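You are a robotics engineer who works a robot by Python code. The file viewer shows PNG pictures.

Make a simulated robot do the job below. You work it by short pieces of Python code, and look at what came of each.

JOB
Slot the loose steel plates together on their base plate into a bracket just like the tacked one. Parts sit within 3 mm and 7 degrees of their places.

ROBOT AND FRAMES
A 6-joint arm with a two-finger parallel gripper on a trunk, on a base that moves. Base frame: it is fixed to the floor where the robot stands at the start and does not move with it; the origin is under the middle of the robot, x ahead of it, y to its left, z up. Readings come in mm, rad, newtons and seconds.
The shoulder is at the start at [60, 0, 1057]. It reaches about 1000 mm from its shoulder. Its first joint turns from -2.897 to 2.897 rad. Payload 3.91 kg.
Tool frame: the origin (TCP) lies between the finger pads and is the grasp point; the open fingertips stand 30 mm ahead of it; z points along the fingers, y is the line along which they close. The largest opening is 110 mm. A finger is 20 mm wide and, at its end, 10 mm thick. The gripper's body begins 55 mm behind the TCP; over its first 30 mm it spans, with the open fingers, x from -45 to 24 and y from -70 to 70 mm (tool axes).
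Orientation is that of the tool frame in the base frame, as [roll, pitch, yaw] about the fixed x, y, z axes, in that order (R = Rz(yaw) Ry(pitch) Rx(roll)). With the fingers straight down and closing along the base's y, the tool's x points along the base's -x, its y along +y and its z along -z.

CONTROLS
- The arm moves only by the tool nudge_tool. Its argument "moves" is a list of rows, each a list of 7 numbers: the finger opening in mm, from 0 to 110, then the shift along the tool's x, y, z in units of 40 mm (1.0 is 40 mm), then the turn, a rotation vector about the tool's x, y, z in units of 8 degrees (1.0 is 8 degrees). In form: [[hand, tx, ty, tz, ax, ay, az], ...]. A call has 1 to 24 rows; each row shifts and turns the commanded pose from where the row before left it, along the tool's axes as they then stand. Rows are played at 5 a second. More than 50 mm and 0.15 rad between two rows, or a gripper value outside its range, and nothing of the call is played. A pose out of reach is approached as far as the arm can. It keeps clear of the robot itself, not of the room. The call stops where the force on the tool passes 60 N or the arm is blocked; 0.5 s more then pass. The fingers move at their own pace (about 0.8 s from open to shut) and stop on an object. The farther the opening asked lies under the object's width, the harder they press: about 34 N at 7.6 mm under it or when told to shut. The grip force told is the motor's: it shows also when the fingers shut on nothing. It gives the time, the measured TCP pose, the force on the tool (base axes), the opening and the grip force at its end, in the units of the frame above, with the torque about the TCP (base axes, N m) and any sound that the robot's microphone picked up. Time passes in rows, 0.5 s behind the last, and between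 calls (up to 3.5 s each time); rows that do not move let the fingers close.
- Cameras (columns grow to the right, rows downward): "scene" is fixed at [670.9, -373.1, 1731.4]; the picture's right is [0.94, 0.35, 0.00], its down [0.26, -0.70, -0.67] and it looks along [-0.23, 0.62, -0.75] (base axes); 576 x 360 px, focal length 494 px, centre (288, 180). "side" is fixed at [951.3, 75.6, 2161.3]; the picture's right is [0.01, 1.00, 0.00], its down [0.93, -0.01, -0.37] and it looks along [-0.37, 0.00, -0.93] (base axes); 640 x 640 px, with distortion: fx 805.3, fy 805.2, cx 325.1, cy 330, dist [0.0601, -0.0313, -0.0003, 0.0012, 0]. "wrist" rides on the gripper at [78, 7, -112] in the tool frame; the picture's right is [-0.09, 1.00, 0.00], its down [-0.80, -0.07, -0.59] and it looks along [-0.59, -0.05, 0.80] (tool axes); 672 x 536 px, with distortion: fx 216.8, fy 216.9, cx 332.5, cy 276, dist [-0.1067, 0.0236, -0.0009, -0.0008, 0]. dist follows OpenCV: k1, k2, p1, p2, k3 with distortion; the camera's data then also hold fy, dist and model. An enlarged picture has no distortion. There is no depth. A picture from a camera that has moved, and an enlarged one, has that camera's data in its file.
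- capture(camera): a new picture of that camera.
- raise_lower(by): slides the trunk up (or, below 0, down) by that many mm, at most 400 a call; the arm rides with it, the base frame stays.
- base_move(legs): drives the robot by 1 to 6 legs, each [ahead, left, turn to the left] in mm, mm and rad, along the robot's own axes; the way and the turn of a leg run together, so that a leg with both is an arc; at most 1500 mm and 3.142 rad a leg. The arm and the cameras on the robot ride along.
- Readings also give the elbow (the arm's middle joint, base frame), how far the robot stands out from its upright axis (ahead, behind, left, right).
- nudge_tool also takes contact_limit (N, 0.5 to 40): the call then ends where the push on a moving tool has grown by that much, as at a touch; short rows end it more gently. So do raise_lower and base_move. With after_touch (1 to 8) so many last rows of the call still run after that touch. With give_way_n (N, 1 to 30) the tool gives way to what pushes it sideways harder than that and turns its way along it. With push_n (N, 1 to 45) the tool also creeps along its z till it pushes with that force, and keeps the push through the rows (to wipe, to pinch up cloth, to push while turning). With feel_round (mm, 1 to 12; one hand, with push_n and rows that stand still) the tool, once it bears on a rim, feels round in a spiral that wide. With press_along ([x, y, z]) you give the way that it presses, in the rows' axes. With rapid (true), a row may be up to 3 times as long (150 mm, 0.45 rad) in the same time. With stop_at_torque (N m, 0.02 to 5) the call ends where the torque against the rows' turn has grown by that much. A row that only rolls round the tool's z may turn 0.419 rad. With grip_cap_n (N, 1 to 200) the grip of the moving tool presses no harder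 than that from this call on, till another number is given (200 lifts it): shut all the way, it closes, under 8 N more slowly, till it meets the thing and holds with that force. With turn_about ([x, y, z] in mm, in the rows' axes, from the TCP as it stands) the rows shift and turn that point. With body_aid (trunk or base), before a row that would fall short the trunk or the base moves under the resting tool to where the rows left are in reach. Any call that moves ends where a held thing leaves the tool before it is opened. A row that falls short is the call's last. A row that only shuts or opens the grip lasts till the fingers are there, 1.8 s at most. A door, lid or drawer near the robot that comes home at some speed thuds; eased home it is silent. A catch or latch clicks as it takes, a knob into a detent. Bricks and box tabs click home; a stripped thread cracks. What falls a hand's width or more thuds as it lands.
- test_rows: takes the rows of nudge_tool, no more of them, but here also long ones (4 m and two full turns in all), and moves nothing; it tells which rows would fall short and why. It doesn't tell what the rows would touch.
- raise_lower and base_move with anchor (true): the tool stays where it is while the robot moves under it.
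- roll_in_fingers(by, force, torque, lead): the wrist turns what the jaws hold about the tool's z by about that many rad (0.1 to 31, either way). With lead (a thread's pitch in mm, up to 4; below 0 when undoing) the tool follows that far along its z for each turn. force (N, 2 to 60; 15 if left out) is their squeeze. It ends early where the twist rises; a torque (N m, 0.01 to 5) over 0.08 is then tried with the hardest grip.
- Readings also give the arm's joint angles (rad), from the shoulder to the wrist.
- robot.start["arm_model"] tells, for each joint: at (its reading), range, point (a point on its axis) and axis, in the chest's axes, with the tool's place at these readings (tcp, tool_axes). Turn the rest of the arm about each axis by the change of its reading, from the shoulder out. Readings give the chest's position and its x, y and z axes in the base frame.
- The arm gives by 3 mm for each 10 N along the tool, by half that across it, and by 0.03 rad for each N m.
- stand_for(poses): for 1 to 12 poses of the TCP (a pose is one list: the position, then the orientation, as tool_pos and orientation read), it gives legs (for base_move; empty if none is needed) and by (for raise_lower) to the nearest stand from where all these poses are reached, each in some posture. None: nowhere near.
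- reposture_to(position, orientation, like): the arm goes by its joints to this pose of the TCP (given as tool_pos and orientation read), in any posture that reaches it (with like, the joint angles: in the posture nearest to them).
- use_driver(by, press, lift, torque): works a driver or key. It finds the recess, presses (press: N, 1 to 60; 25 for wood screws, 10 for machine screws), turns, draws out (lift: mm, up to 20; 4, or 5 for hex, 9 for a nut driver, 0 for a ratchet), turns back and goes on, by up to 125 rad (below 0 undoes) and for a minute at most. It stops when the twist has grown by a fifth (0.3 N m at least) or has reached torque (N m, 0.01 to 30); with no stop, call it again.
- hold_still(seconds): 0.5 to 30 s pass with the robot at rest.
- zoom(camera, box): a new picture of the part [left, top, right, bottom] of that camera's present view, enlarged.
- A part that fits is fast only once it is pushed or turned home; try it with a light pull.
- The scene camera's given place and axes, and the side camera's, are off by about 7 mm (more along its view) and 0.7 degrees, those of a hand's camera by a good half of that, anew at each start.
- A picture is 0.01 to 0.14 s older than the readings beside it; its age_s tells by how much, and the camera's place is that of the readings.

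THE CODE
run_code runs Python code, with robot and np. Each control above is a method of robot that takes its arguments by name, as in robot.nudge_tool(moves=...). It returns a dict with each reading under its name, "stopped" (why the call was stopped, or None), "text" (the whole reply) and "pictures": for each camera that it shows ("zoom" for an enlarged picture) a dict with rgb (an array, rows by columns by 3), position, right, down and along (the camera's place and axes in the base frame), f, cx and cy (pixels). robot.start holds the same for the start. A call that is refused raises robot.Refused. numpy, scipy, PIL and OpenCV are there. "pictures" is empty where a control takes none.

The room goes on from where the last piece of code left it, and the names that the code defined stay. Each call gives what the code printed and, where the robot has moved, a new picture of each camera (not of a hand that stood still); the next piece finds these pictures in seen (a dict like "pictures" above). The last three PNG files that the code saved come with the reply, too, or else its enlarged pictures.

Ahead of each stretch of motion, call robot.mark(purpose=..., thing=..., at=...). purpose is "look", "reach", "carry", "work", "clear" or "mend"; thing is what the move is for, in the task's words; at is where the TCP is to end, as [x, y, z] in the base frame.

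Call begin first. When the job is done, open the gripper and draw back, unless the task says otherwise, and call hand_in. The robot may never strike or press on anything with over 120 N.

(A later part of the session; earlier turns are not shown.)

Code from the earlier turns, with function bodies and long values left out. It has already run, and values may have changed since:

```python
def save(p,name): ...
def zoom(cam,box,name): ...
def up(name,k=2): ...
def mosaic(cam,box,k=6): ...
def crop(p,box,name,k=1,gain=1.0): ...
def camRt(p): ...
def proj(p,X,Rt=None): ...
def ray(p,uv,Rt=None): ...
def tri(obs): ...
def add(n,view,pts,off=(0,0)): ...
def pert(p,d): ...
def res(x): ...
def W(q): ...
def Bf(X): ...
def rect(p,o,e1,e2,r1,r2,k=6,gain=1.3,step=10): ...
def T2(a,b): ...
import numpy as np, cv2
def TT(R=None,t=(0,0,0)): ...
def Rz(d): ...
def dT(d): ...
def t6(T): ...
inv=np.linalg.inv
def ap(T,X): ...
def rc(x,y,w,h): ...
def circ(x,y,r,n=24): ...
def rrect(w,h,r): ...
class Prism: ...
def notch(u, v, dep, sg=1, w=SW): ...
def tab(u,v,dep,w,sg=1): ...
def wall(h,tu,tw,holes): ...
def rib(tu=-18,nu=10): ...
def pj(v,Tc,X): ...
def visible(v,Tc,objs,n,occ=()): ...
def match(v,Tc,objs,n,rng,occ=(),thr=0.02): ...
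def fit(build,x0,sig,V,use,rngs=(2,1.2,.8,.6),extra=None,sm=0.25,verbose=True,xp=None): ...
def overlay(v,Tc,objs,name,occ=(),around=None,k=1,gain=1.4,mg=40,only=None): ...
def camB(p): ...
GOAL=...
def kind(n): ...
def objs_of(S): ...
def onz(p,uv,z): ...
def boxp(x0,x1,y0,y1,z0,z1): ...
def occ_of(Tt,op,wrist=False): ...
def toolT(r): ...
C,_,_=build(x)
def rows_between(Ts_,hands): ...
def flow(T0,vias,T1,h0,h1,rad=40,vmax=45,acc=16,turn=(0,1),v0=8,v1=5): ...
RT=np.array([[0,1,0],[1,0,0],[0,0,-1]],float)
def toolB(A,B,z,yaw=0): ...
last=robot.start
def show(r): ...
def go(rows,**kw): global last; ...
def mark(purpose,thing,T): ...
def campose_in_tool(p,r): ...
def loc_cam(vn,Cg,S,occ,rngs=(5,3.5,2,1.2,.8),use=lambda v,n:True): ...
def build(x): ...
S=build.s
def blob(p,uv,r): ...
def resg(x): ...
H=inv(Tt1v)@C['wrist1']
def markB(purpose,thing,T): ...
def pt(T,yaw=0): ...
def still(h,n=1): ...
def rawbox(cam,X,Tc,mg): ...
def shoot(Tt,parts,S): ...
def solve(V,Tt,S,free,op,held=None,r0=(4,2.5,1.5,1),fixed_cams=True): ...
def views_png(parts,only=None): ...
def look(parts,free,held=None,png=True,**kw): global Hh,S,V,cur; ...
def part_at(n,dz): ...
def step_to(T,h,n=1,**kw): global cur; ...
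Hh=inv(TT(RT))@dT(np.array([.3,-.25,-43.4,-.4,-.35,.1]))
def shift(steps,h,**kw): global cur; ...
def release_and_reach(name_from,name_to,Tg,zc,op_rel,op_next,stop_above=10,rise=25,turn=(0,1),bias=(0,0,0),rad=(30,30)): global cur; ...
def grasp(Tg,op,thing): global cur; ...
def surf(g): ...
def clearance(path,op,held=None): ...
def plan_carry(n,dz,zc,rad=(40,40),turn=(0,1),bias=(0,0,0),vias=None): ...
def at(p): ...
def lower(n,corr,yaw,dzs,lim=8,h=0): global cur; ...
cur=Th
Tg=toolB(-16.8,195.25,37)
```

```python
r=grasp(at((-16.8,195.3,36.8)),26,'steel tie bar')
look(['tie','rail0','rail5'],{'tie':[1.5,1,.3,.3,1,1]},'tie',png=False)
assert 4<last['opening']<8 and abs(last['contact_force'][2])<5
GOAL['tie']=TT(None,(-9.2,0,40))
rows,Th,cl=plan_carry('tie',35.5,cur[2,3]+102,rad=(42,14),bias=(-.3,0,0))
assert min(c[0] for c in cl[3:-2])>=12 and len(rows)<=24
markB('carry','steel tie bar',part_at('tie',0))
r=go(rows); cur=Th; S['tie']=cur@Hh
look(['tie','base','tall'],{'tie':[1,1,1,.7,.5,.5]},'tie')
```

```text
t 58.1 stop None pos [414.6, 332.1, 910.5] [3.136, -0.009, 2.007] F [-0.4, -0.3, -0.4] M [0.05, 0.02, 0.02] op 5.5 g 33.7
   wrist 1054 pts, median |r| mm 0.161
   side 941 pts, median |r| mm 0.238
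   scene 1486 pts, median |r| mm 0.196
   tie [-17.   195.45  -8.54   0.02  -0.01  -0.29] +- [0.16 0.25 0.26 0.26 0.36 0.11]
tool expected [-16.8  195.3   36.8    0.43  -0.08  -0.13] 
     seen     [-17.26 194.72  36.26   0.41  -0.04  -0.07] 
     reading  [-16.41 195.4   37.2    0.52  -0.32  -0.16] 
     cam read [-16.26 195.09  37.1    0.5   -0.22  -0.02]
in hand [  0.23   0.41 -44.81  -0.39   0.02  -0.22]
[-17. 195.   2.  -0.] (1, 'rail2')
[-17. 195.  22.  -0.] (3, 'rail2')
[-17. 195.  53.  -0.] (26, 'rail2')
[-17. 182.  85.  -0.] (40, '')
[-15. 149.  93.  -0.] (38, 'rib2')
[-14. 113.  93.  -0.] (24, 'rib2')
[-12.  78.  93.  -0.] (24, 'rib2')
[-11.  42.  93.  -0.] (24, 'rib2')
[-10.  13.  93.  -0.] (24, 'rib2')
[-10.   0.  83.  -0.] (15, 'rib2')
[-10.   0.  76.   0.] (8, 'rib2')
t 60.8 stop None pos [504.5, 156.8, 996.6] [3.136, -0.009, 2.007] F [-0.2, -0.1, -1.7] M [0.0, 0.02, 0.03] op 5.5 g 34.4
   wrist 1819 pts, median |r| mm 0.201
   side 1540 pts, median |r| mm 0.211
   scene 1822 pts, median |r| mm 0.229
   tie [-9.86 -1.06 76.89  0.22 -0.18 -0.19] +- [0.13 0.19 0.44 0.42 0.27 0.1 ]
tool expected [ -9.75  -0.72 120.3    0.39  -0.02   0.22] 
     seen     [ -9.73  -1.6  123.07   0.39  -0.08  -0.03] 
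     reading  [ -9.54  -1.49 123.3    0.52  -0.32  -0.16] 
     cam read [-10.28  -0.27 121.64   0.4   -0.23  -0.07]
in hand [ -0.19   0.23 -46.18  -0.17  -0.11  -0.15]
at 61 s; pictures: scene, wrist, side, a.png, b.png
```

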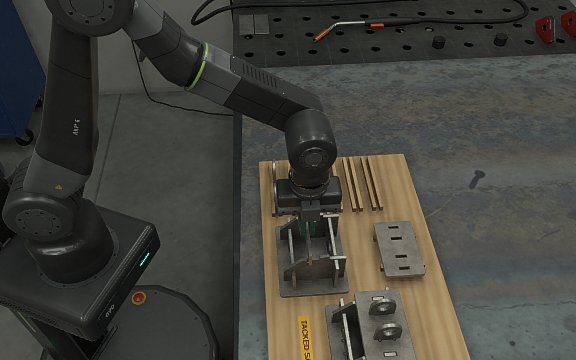

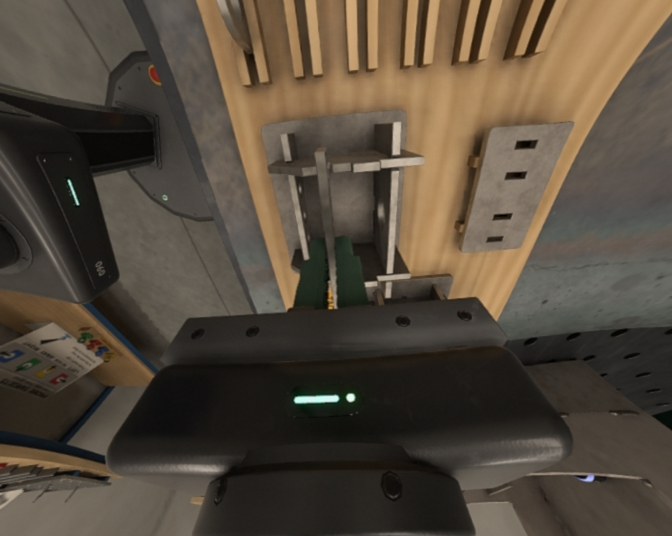

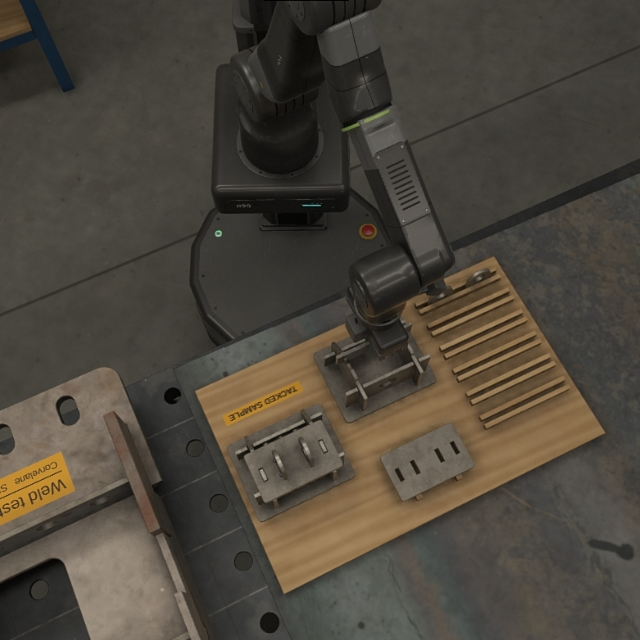

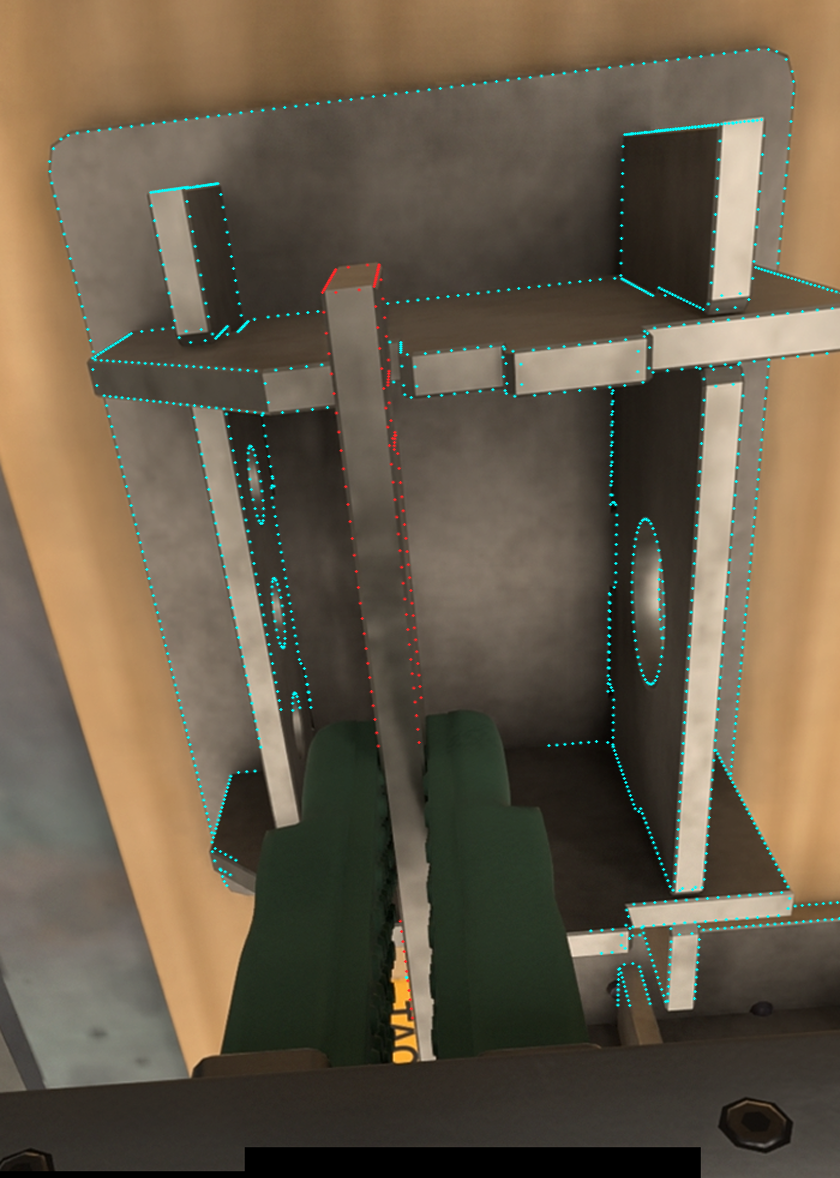

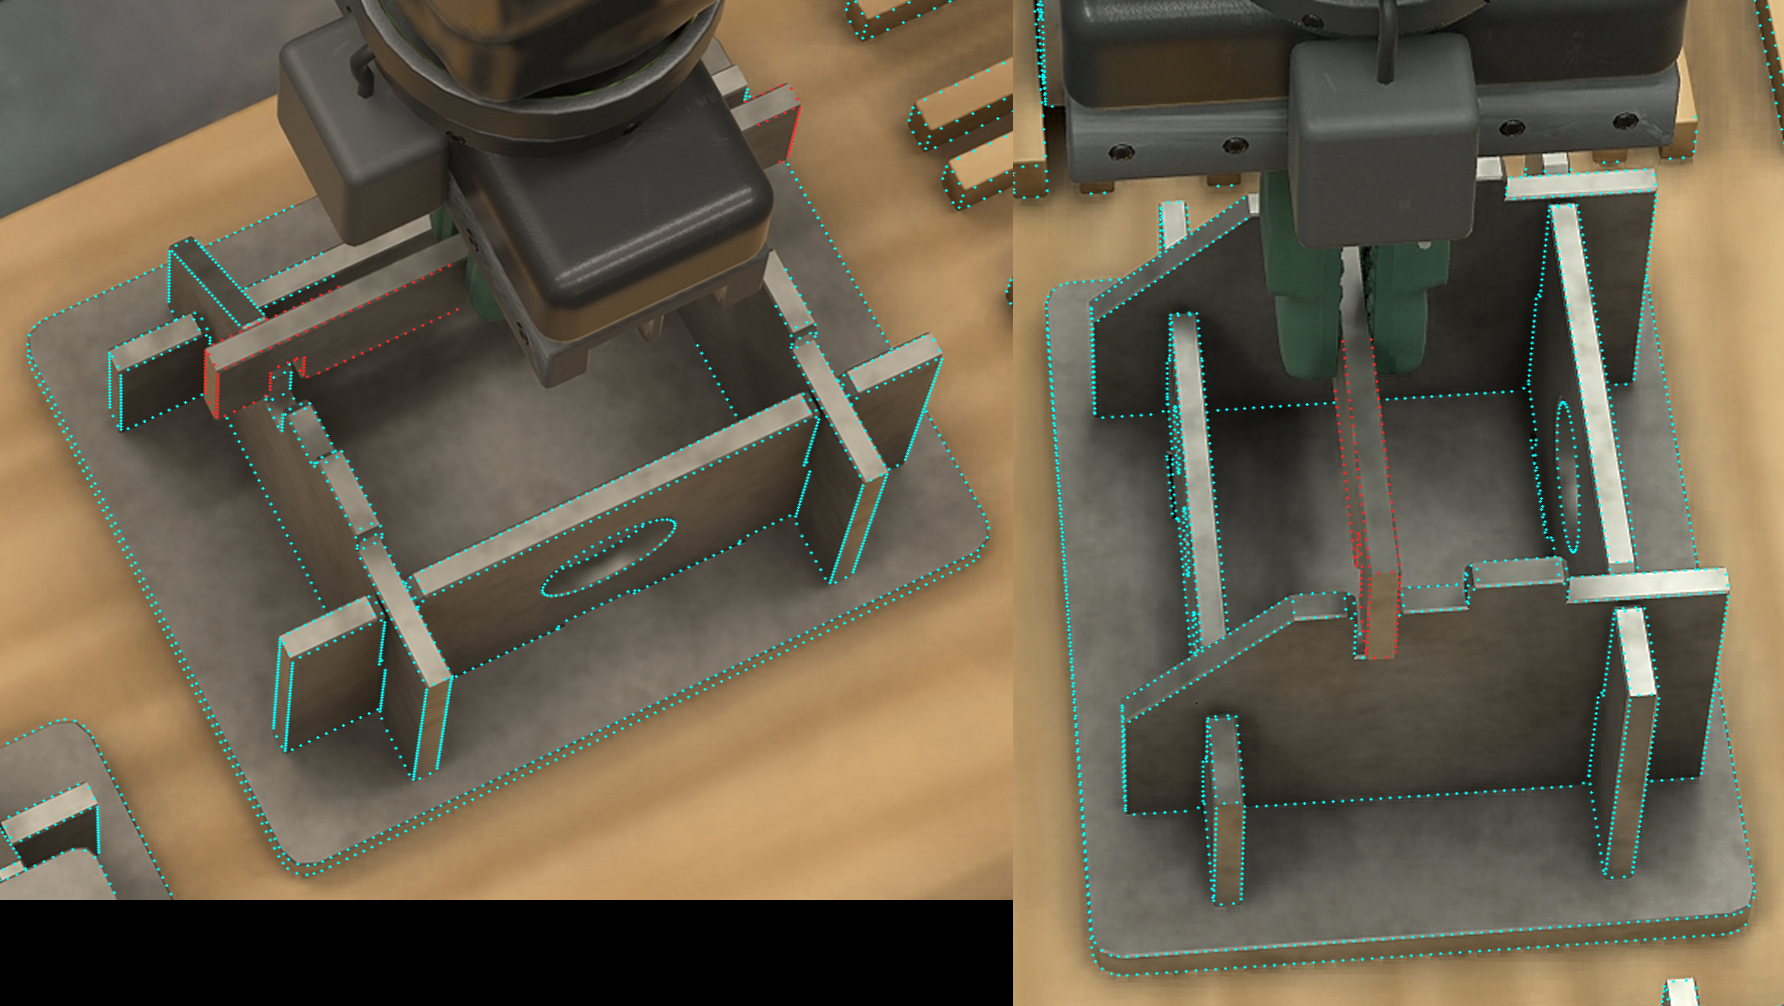

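```python
r=lower('tie',(.55,.9),0,[4,4,5,5,5,4,4,4,4])
look(['tie','base','tall'],{'tie':[1,1,1,.7,.5,.5],'rib2':[1,1,.3,.3,1,.5],'rib1':[1,1,.3,.3,1,.5]},'tie')
```

```text
t 63.3 stop stopped in row 9: the force on the tool changed by as much as was asked; the commanded pose now lies on the row's line, as far along as the tool got pos [504.5, 159.1, 958.4] [3.136, -0.007, 2.007] F [0.2, -1.5, -1.1] M [-0.03, 0.03, 0.02] op 5.5 g 34.2
went -38.200000000000045 of -39
   wrist 1436 pts, median |r| mm 0.199
   side 1512 pts, median |r| mm 0.216
   scene 1562 pts, median |r| mm 0.213
   tie [-8.81  1.26 39.48  0.19 -0.42 -0.08] +- [0.13 0.2  0.45 0.42 0.27 0.1 ]
   rib2 [ 0.89 50.34  0.06 -0.45 -0.07 -0.23] +- [0.15 0.13 0.23 0.16 0.17 0.1 ]
   rib1 [  0.81 -49.84   0.02  -0.59  -0.09  -0.27] +- [0.12 0.12 0.18 0.14 0.12 0.09]
tool expected [-9.18 -0.7  84.87  0.39 -0.08 -0.03] 
     seen     [-8.84  0.67 85.95  0.37 -0.1  -0.02] 
     reading  [-8.56  0.59 85.1   0.4  -0.32 -0.16] 
     cam read [-8.57  1.86 85.57  0.37 -0.22 -0.03]
in hand [ -0.05   0.29 -46.48  -0.18  -0.32  -0.06]
at 63 s; pictures: scene, wrist, side, a.png, b.png
```

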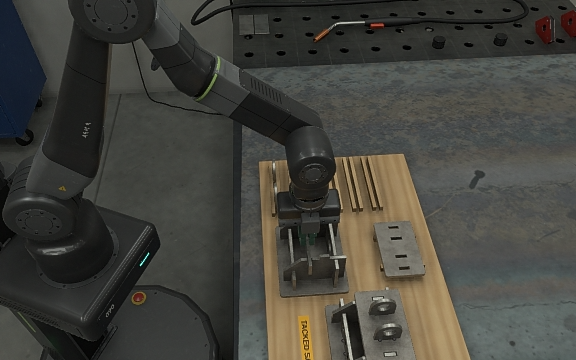

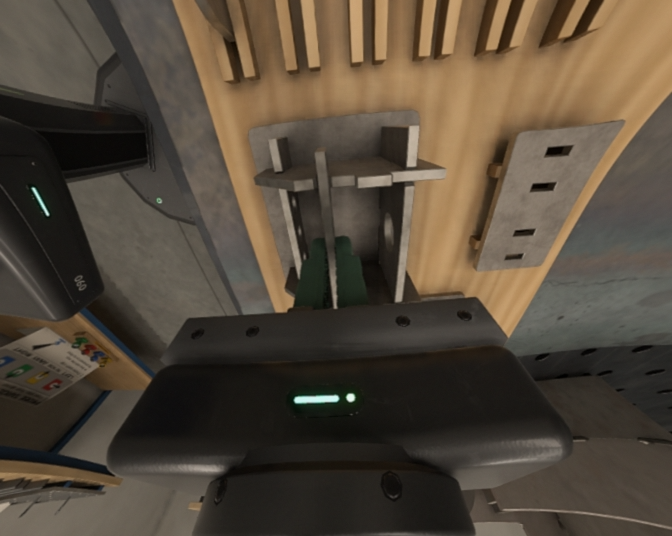

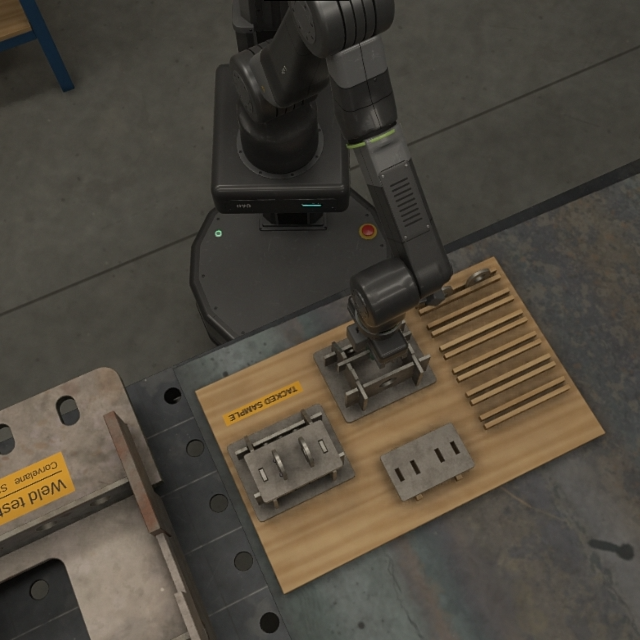

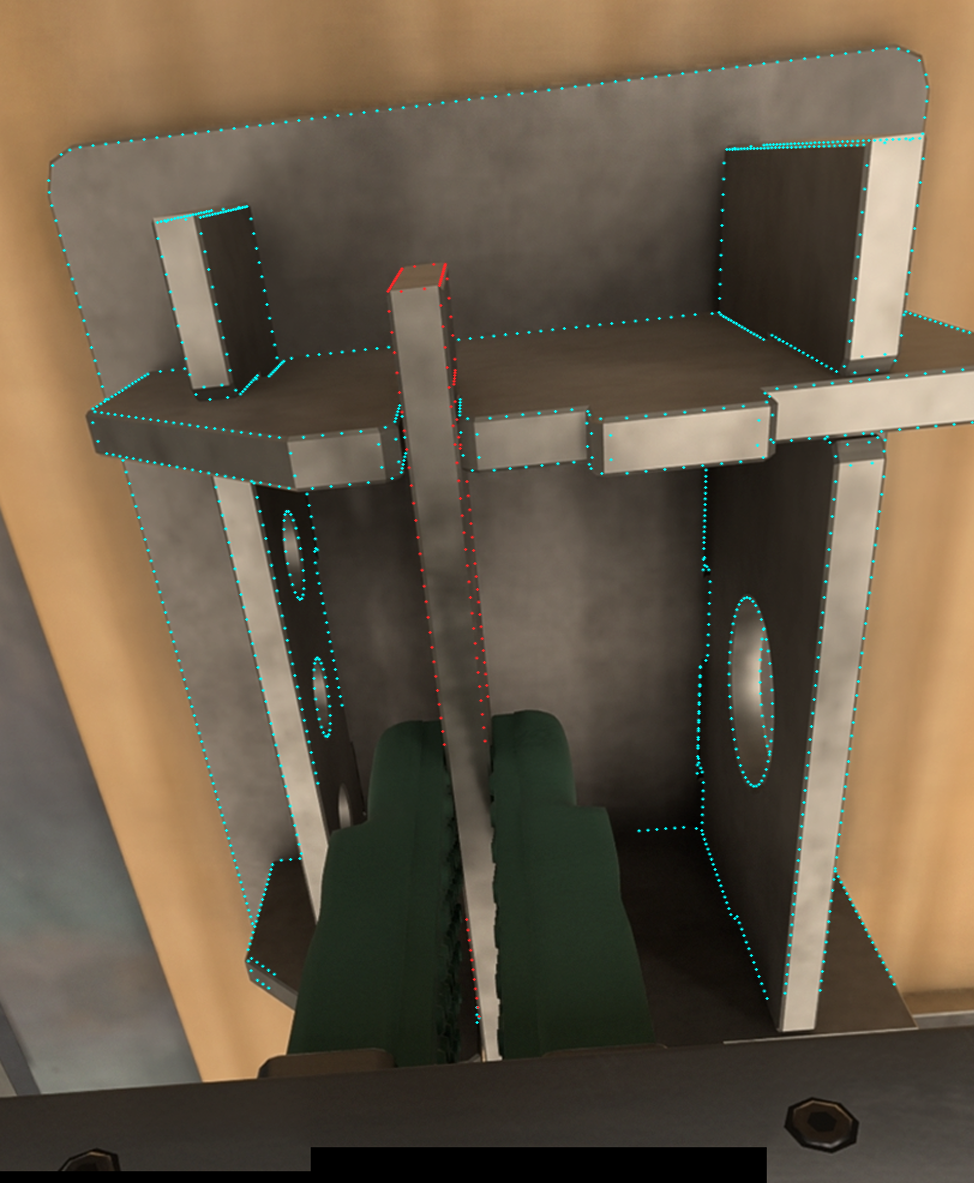

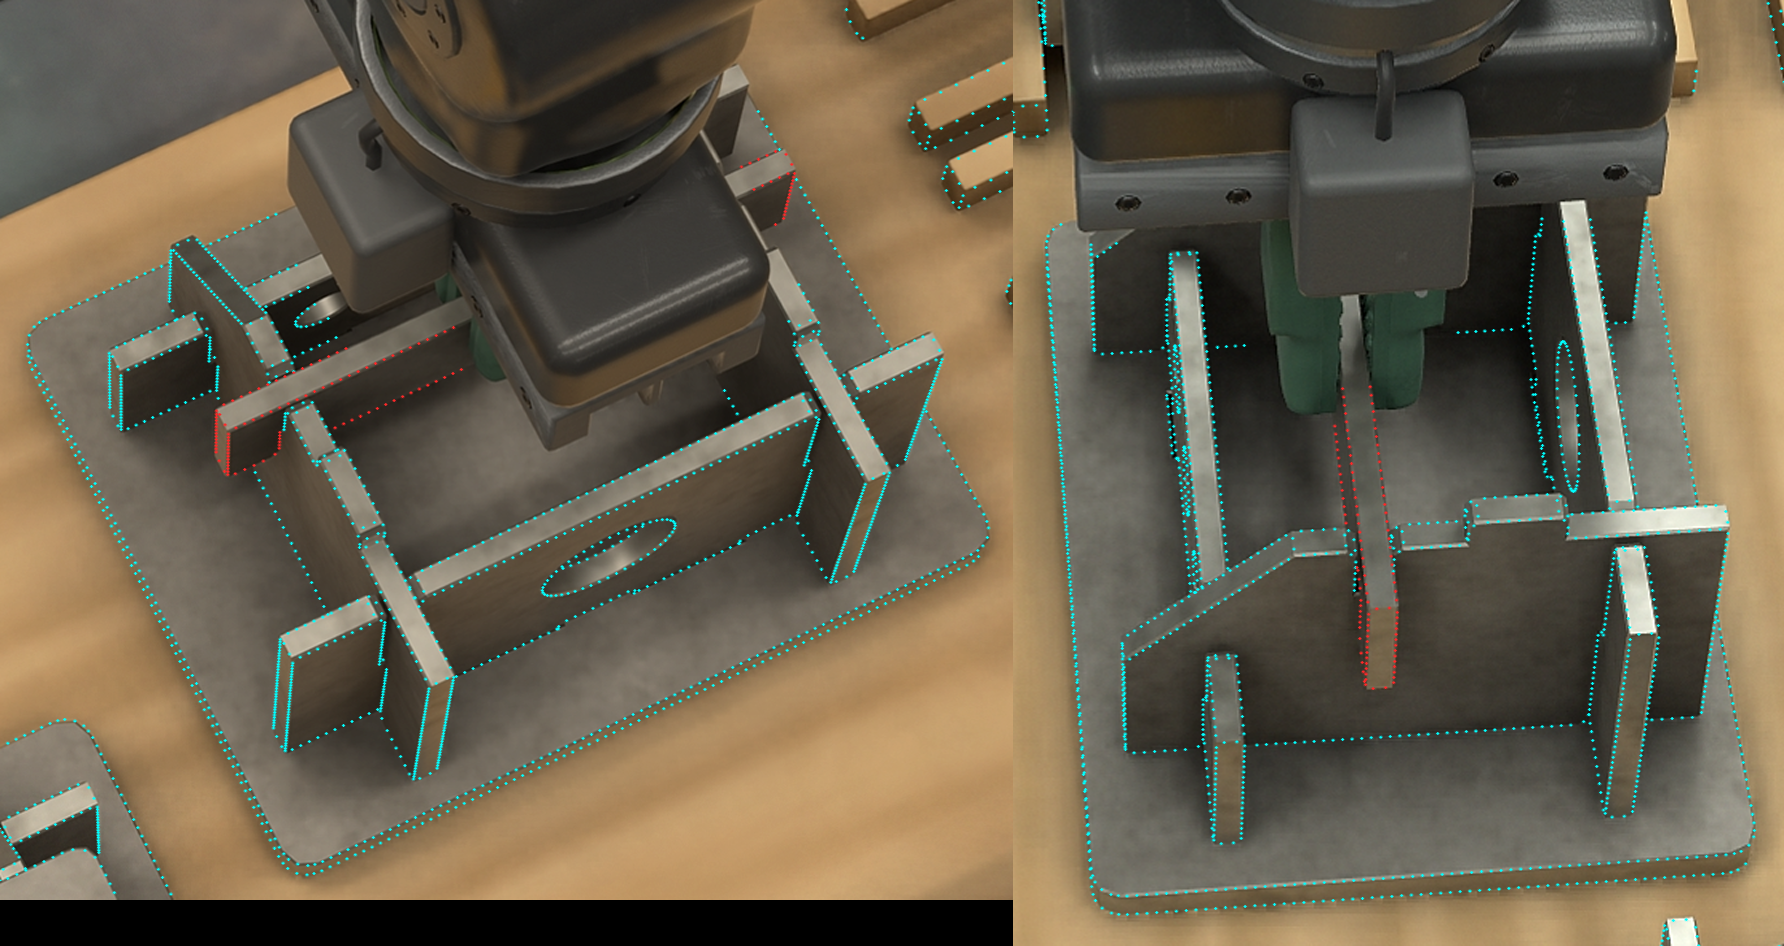

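```python
r=shift([(-.5,-.8,0)],0)
S['tie']=TT(None,(-9.2,.5,39.5))
Tg=toolB(181.7,1.1,27.5)
r=release_and_reach('steel tie bar','steel top plate',Tg,128,26,100,rise=28,rad=(15,50),stop_above=12)
look(['top','base','tall'],{'rib2':[1,1,.3,.3,1,.5],'rib1':[1,1,.3,.3,1,.5],'tie':[1,1,1,.7,1.5,.5],'tall':[1,1,.05,.05,1,.5],'low':[1,1,.05,.05,1,.5]})
```

```text
t 63.8 stop None pos [503.2, 158.6, 959.6] [3.136, -0.007, 2.007] F [1.2, 0.4, -2.0] M [0.0, -0.04, 0.0] op 5.5 g 34.2
t 65.2 stop None pos [502.4, 157.0, 987.3] [3.136, -0.007, 2.007] F [0.4, -0.4, 0.4] M [0.0, -0.02, -0.01] op 26.3 g 0.0
[[-9.0, -0.0, 114.0], [-2.0, -0.0, 127.0], [25.0, 0.0, 128.0], [64.0, 0.0, 128.0], [105.0, 1.0, 128.0], [145.0, 1.0, 127.0], [177.0, 1.0, 104.0], [182.0, 1.0, 71.0], [182.0, 1.0, 49.0], [182.0, 1.0, 40.0]]
t 67.5 stop None pos [673.1, 240.3, 911.9] [3.135, -0.007, 2.011] F [1.0, -0.9, 0.4] M [-0.02, 0.01, -0.04] op 99.7 g 0.1
   wrist 598 pts, median |r| mm 0.193
   side 2747 pts, median |r| mm 0.205
   scene 2692 pts, median |r| mm 0.190
   rib2 [ 0.86 50.21  0.01 -0.02 -0.1  -0.27] +- [0.12 0.12 0.18 0.14 0.12 0.09]
   rib1 [  0.75 -49.82  -0.04  -0.19  -0.11  -0.29] +- [0.13 0.14 0.19 0.15 0.13 0.09]
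   tie [-9.69  0.87 39.36  0.04  0.08 -0.06] +- [0.12 0.19 0.28 0.33 0.26 0.08]
   tall [40.3   0.49 -0.07 -0.01  0.07 -0.02] +- [0.11 0.1  0.05 0.05 0.11 0.06]
   low [-39.6    0.49  -0.02   0.     0.02  -0.08] +- [0.11 0.12 0.05 0.05 0.19 0.07]
tool expected [181.7   1.1  39.5   0.    0.    0. ] 
     seen     [178.97   3.34  38.9    0.39  -0.22   0.32] 
     reading  [178.57   2.44  38.6    0.4   -0.38   0.07] 
     cam read [179.36   3.31  37.32   0.18  -0.33   0.24]
at 67 s; pictures: scene, wrist, side, a.png
```

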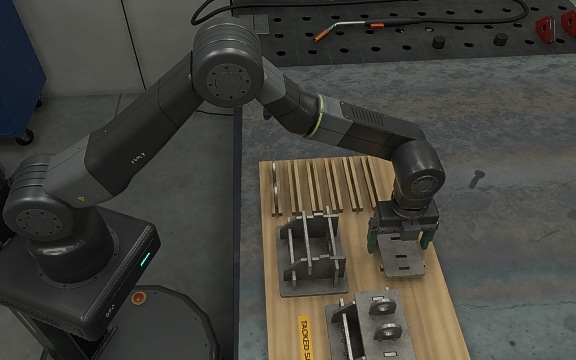

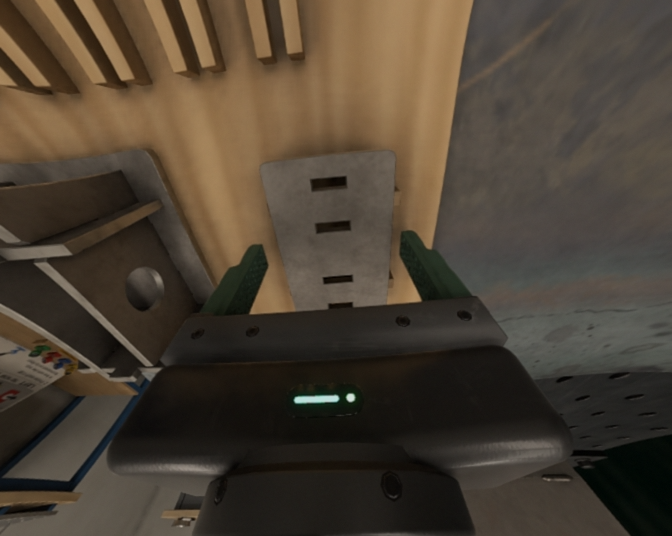

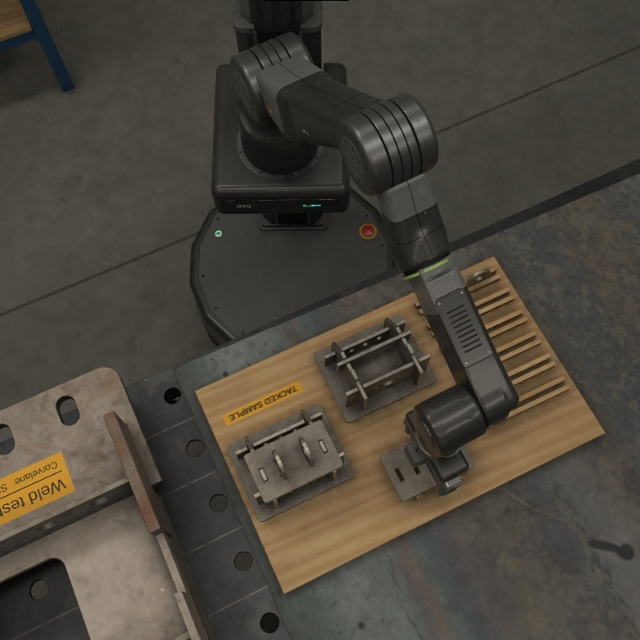

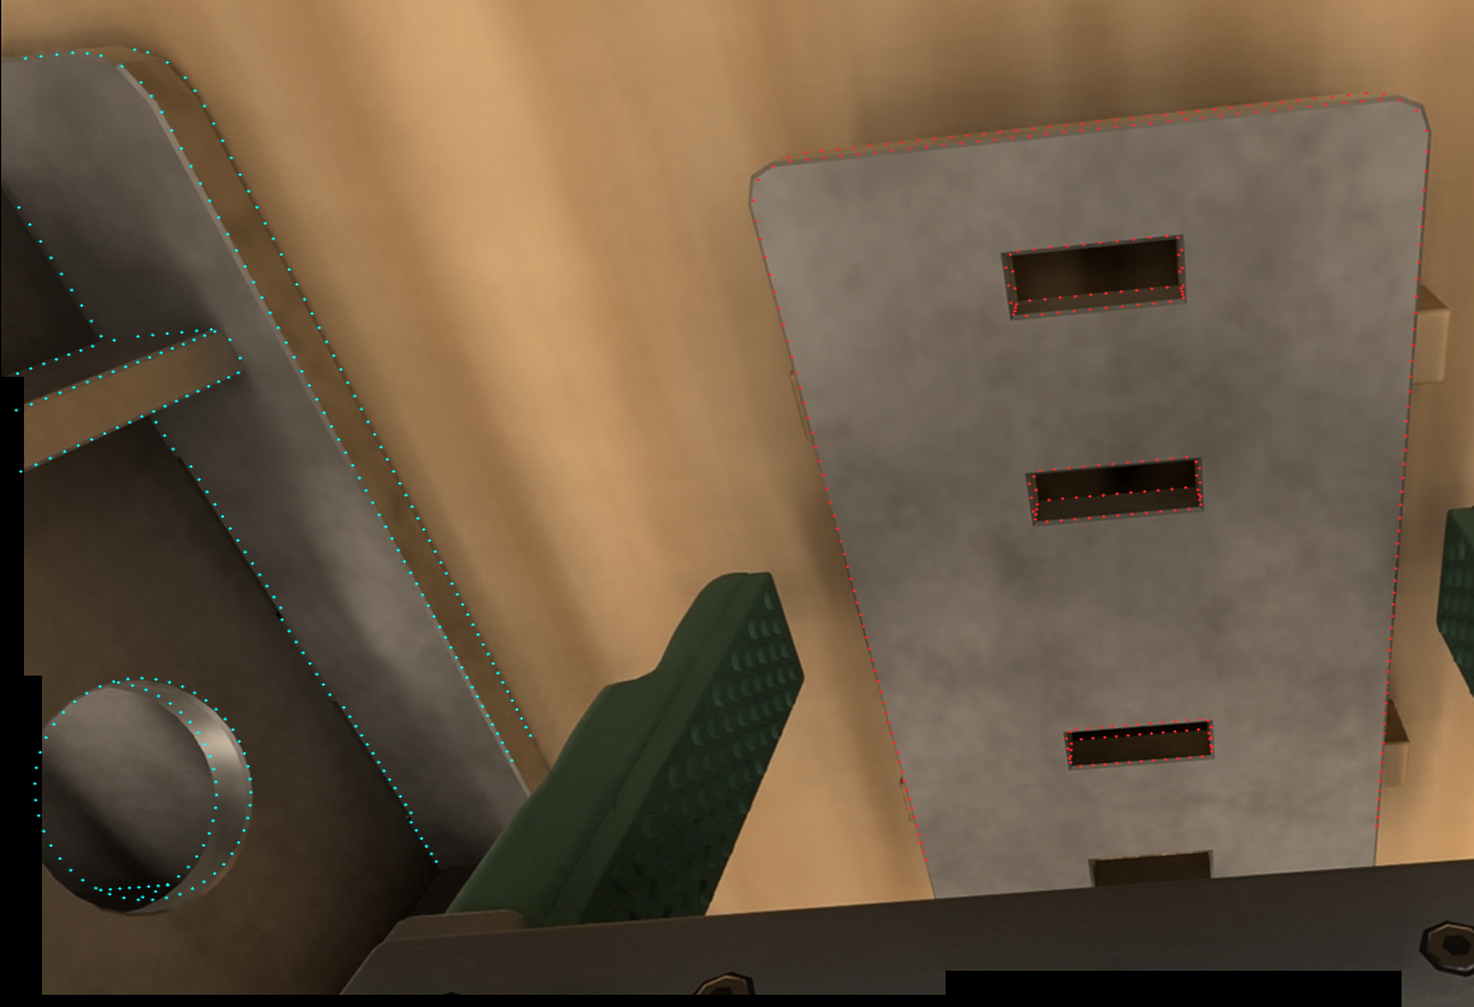

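```python
Tg=at((181.5,1.2,27.5)); Tg[:3,:3]=Rz(-.2)@Tg[:3,:3]
r=grasp(Tg,100,'steel top plate')
look(['top'],{'top':[1.5,1,.3,.3,.3,1]},'top')
GOAL['top']=TT(None,(18.5,.2,70))
rows,Th,cl=plan_carry('top',13.5,cur[2,3]+100,rad=(55,14),bias=(-1.5,1,0))
```

```text
t 69.6 stop None pos [676.6, 241.3, 899.6] [-3.141, -0.004, 2.009] F [-2.3, 0.2, -0.4] M [-0.1, -0.17, -0.04] op 79.7 g 34.2
   wrist 536 pts, median |r| mm 0.153
   side 146 pts, median |r| mm 0.267
   scene 154 pts, median |r| mm 0.200
   top [180.86   1.94   5.15  -0.22  -0.23   0.42] +- [0.18 0.12 0.23 0.19 0.26 0.15]
tool expected [181.5    1.2   27.5    0.39  -0.22   0.12] 
     seen     [180.81   1.26  26.78   0.09  -0.16   0.18] 
     reading  [182.16   1.86  26.3    0.23   0.03  -0.04] 
     cam read [182.4    0.25  26.65   0.1   -0.06  -0.02]
in hand [ -0.01   0.65 -21.63  -0.31  -0.07   0.25]
[181.   2.  15.   0.] (40, '')
[181.   2.  36.   0.] (40, '')
[179.   2.  67.   0.] (40, '')
[161.   2.  96.   0.] (40, '')
[127.   2. 105.   0.] (40, 'tall')
[ 91.   2. 105.   0.] (27, 'tall')
[ 56.   1. 105.   0.] (27, 'tall')
[ 27.   1. 105.   0.] (27, 'tie')
[17.  1. 91.  0.] (14, 'rib2')
[17.  1. 84. -0.] (6, 'rib2')
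at 70 s; pictures: scene, wrist, side, a.png, b.png
```

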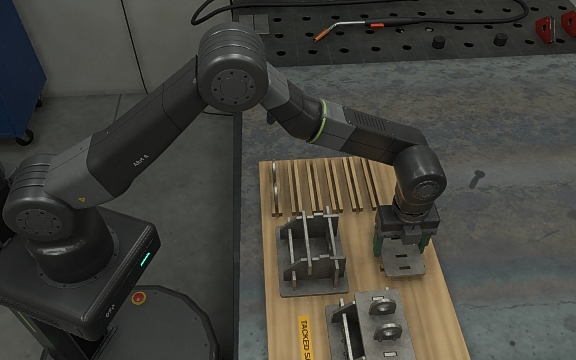

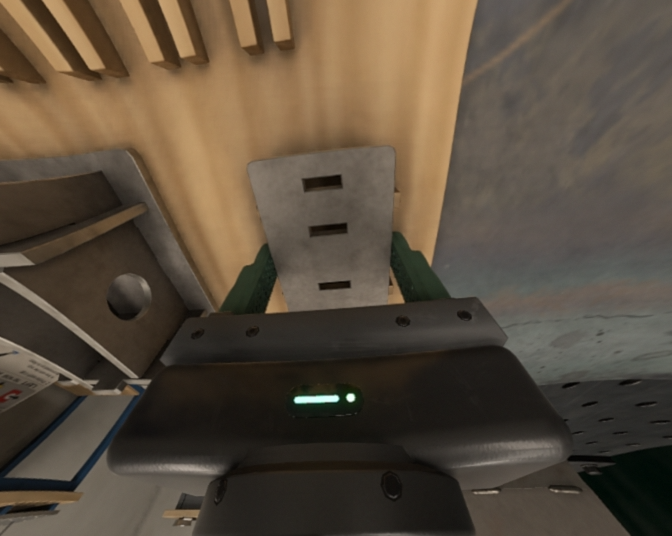

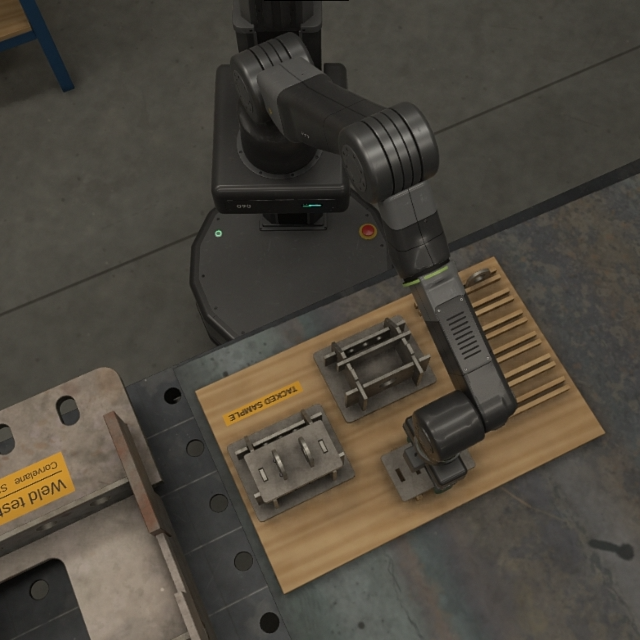

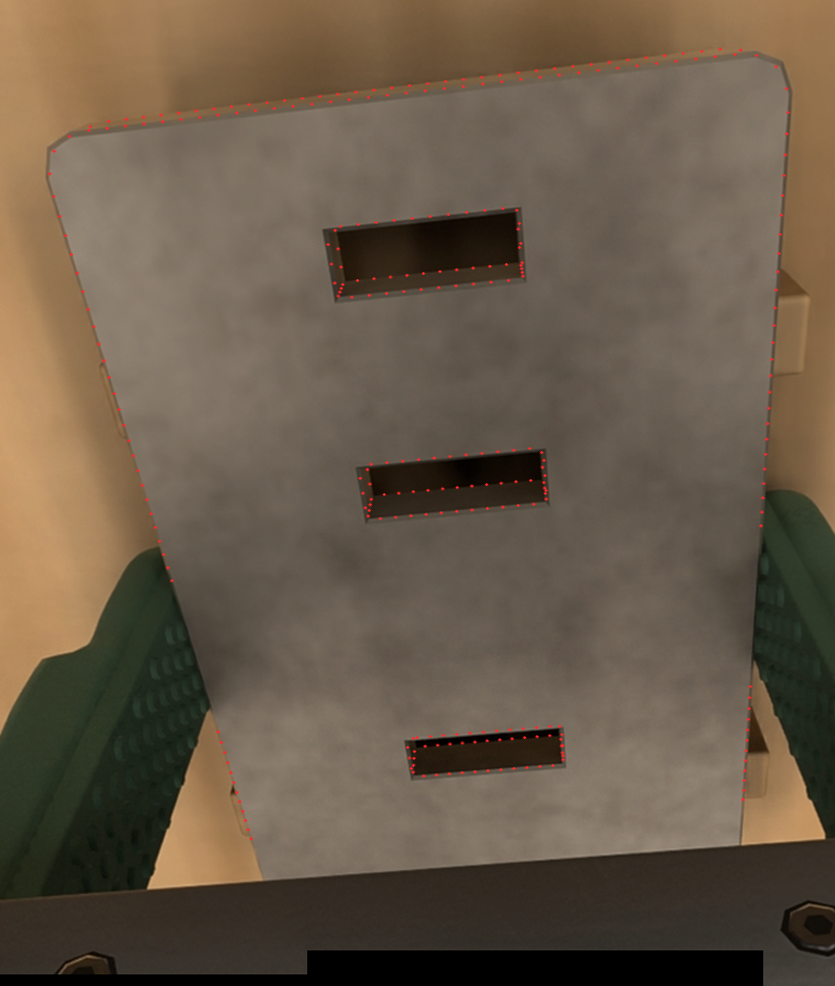

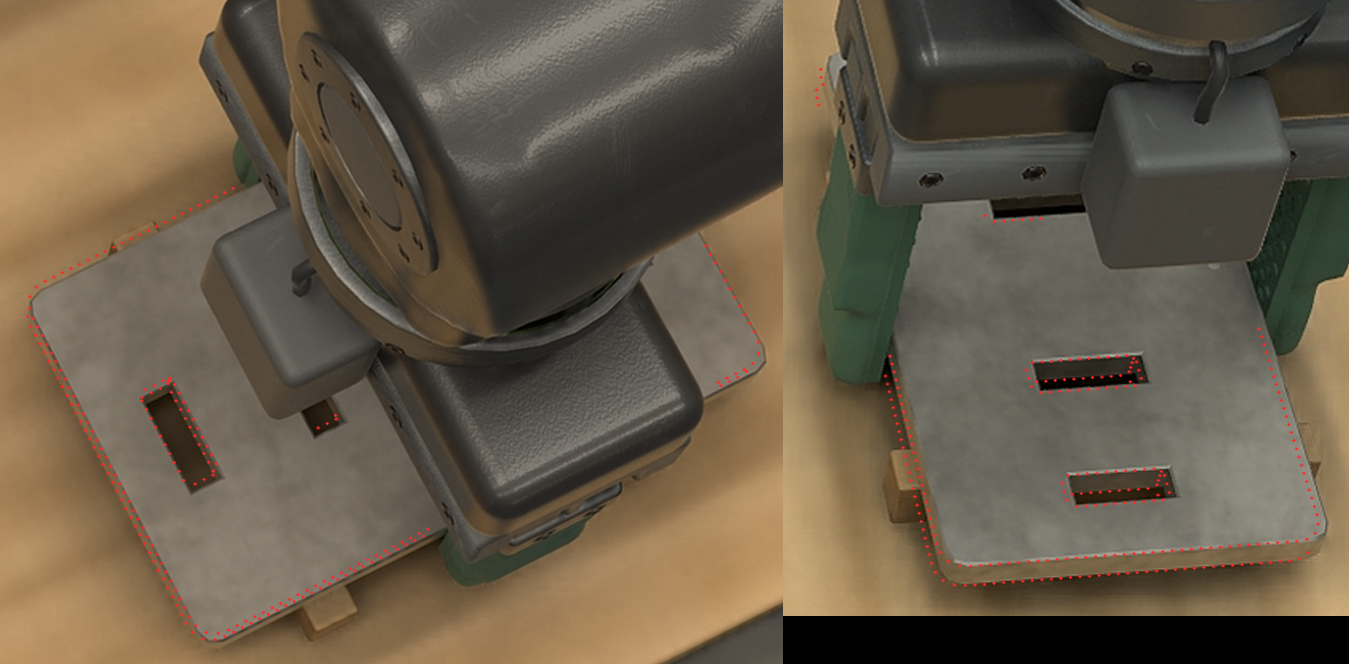

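```python
_solve0=solve
def solve(V,Tt,S,free,op,held=None,**kw):
    if held:
        S=dict(S); Hh_=inv(Tt)@S[held]
        def b(x):
            T=Tt@dT(x); s=dict(S); s[held]=T@Hh_; o=objs_of(s); oc=occ_of(T,op)
            return {'wrist':T@H,'side':C['side0'],'scene':C['scene0']},{v:o for v in V},{'wrist':occ_of(T,op,True),'side':oc,'scene':oc}
        x,_=fit(b,np.zeros(6),[4,4,4,.6,.6,.6],V,lambda v,n:(n==held)!=(v=='wrist'),rngs=(5,4,3,2,1.5),sm=.5,verbose=False)
        Tt=Tt@dT(x); S[held]=Tt@Hh_; kw['r0']=(1.5,1)
    return _solve0(V,Tt,S,free,op,held,**kw)
cur,S=solve(V,cur,S,{'top':[1,1,.5,.3,.3,1]},last['opening'],'top'); Hh=inv(cur)@S['top']; print(pt(cur),t6(TT(RT)@Hh)); views_png(['top'])
```

```text
wrist 534 pts, median |r| mm 0.147
   side 148 pts, median |r| mm 0.277
   scene 159 pts, median |r| mm 0.204
   top [180.71   2.12   4.68  -0.24  -0.23   0.47] +- [0.17 0.13 0.29 0.2  0.26 0.15]
[180.76   1.42  26.28   0.01   0.01   0.25] [ -0.04   0.7  -21.59  -0.26  -0.24   0.21]
at 70 s; pictures: a.png, b.png
```

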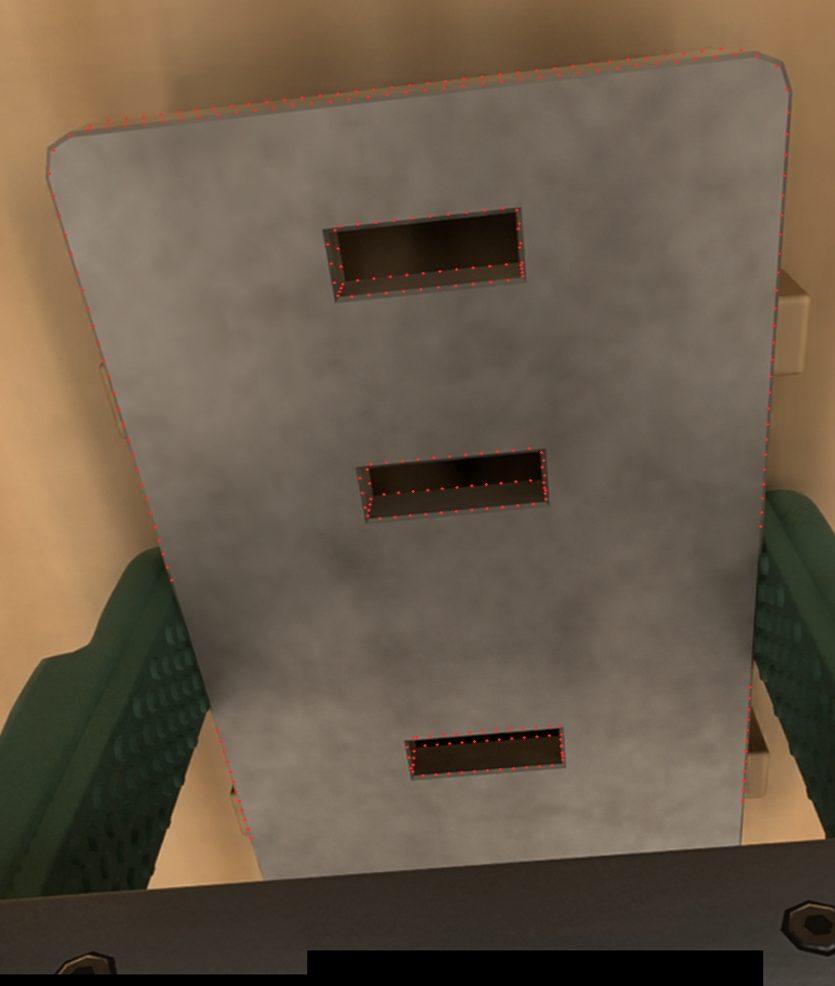

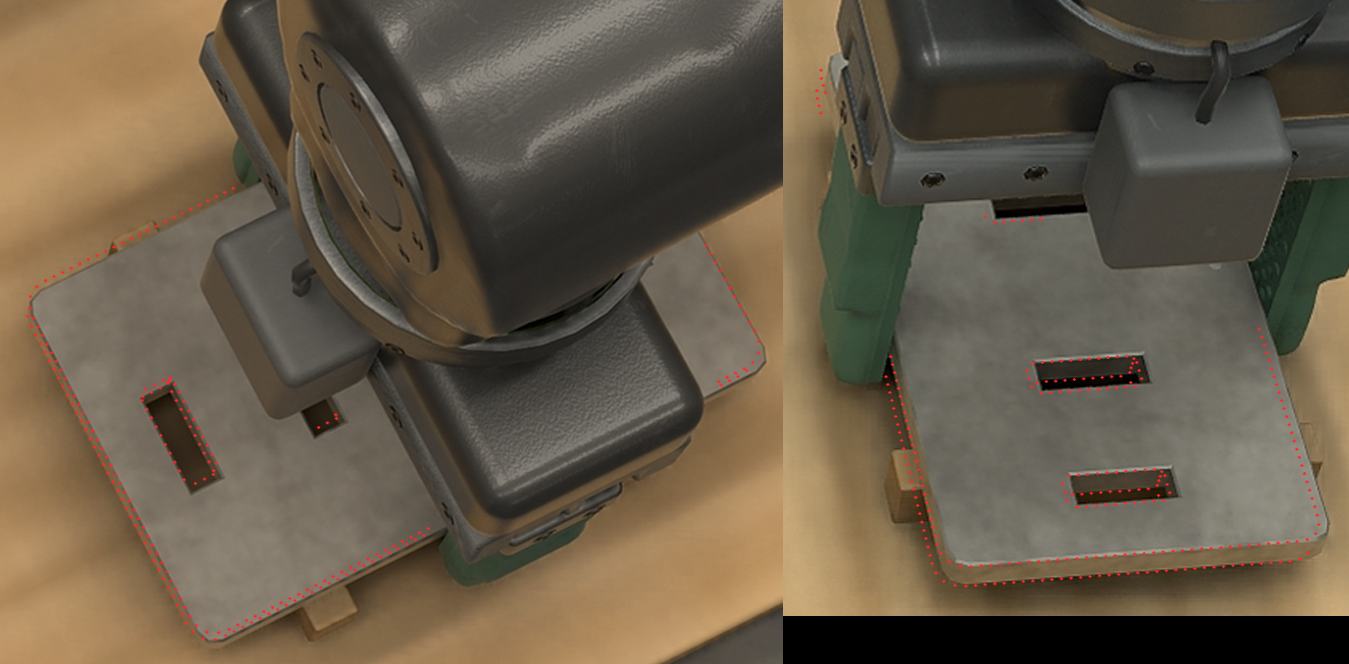

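```python
def fixed_only(n,sig,T0=None,rngs=(4,3,2,1.3,.9)):
    T0=S[n] if T0 is None else T0; oc=occ_of(cur,last['opening'])
    def b(x):
        s=dict(S); s[n]=T0@dT(x); o=objs_of(s); return {'side':C['side0'],'scene':C['scene0']},{'side':o,'scene':o},{'side':oc,'scene':oc}
    x,sd=fit(b,np.zeros(6),sig,V,lambda v,m:m==n,rngs=rngs,sm=.5); T=T0@dT(x); print('fixed cams:',n,t6(T),sd); return T
T=fixed_only('top',[2,2,.3,.3,.3,1],TT(None,(182,1.1,6)))
S['top']=T; cur=T@inv(Hh); print(pt(cur)); views_png(['top'])
overlay(V['wrist'],cur@H,objs_of(S),'a.png',occ_of(cur,80,True))
```

```text
side 209 pts, median |r| mm 0.201
   scene 225 pts, median |r| mm 0.129
fixed cams: top [182.29   1.85   5.8    0.07  -0.08   0.3 ] [0.13 0.12 0.22 0.22 0.25 0.16]
[182.39   1.03  27.39   0.33   0.16   0.09]
at 70 s; pictures: b.png, a.png
```

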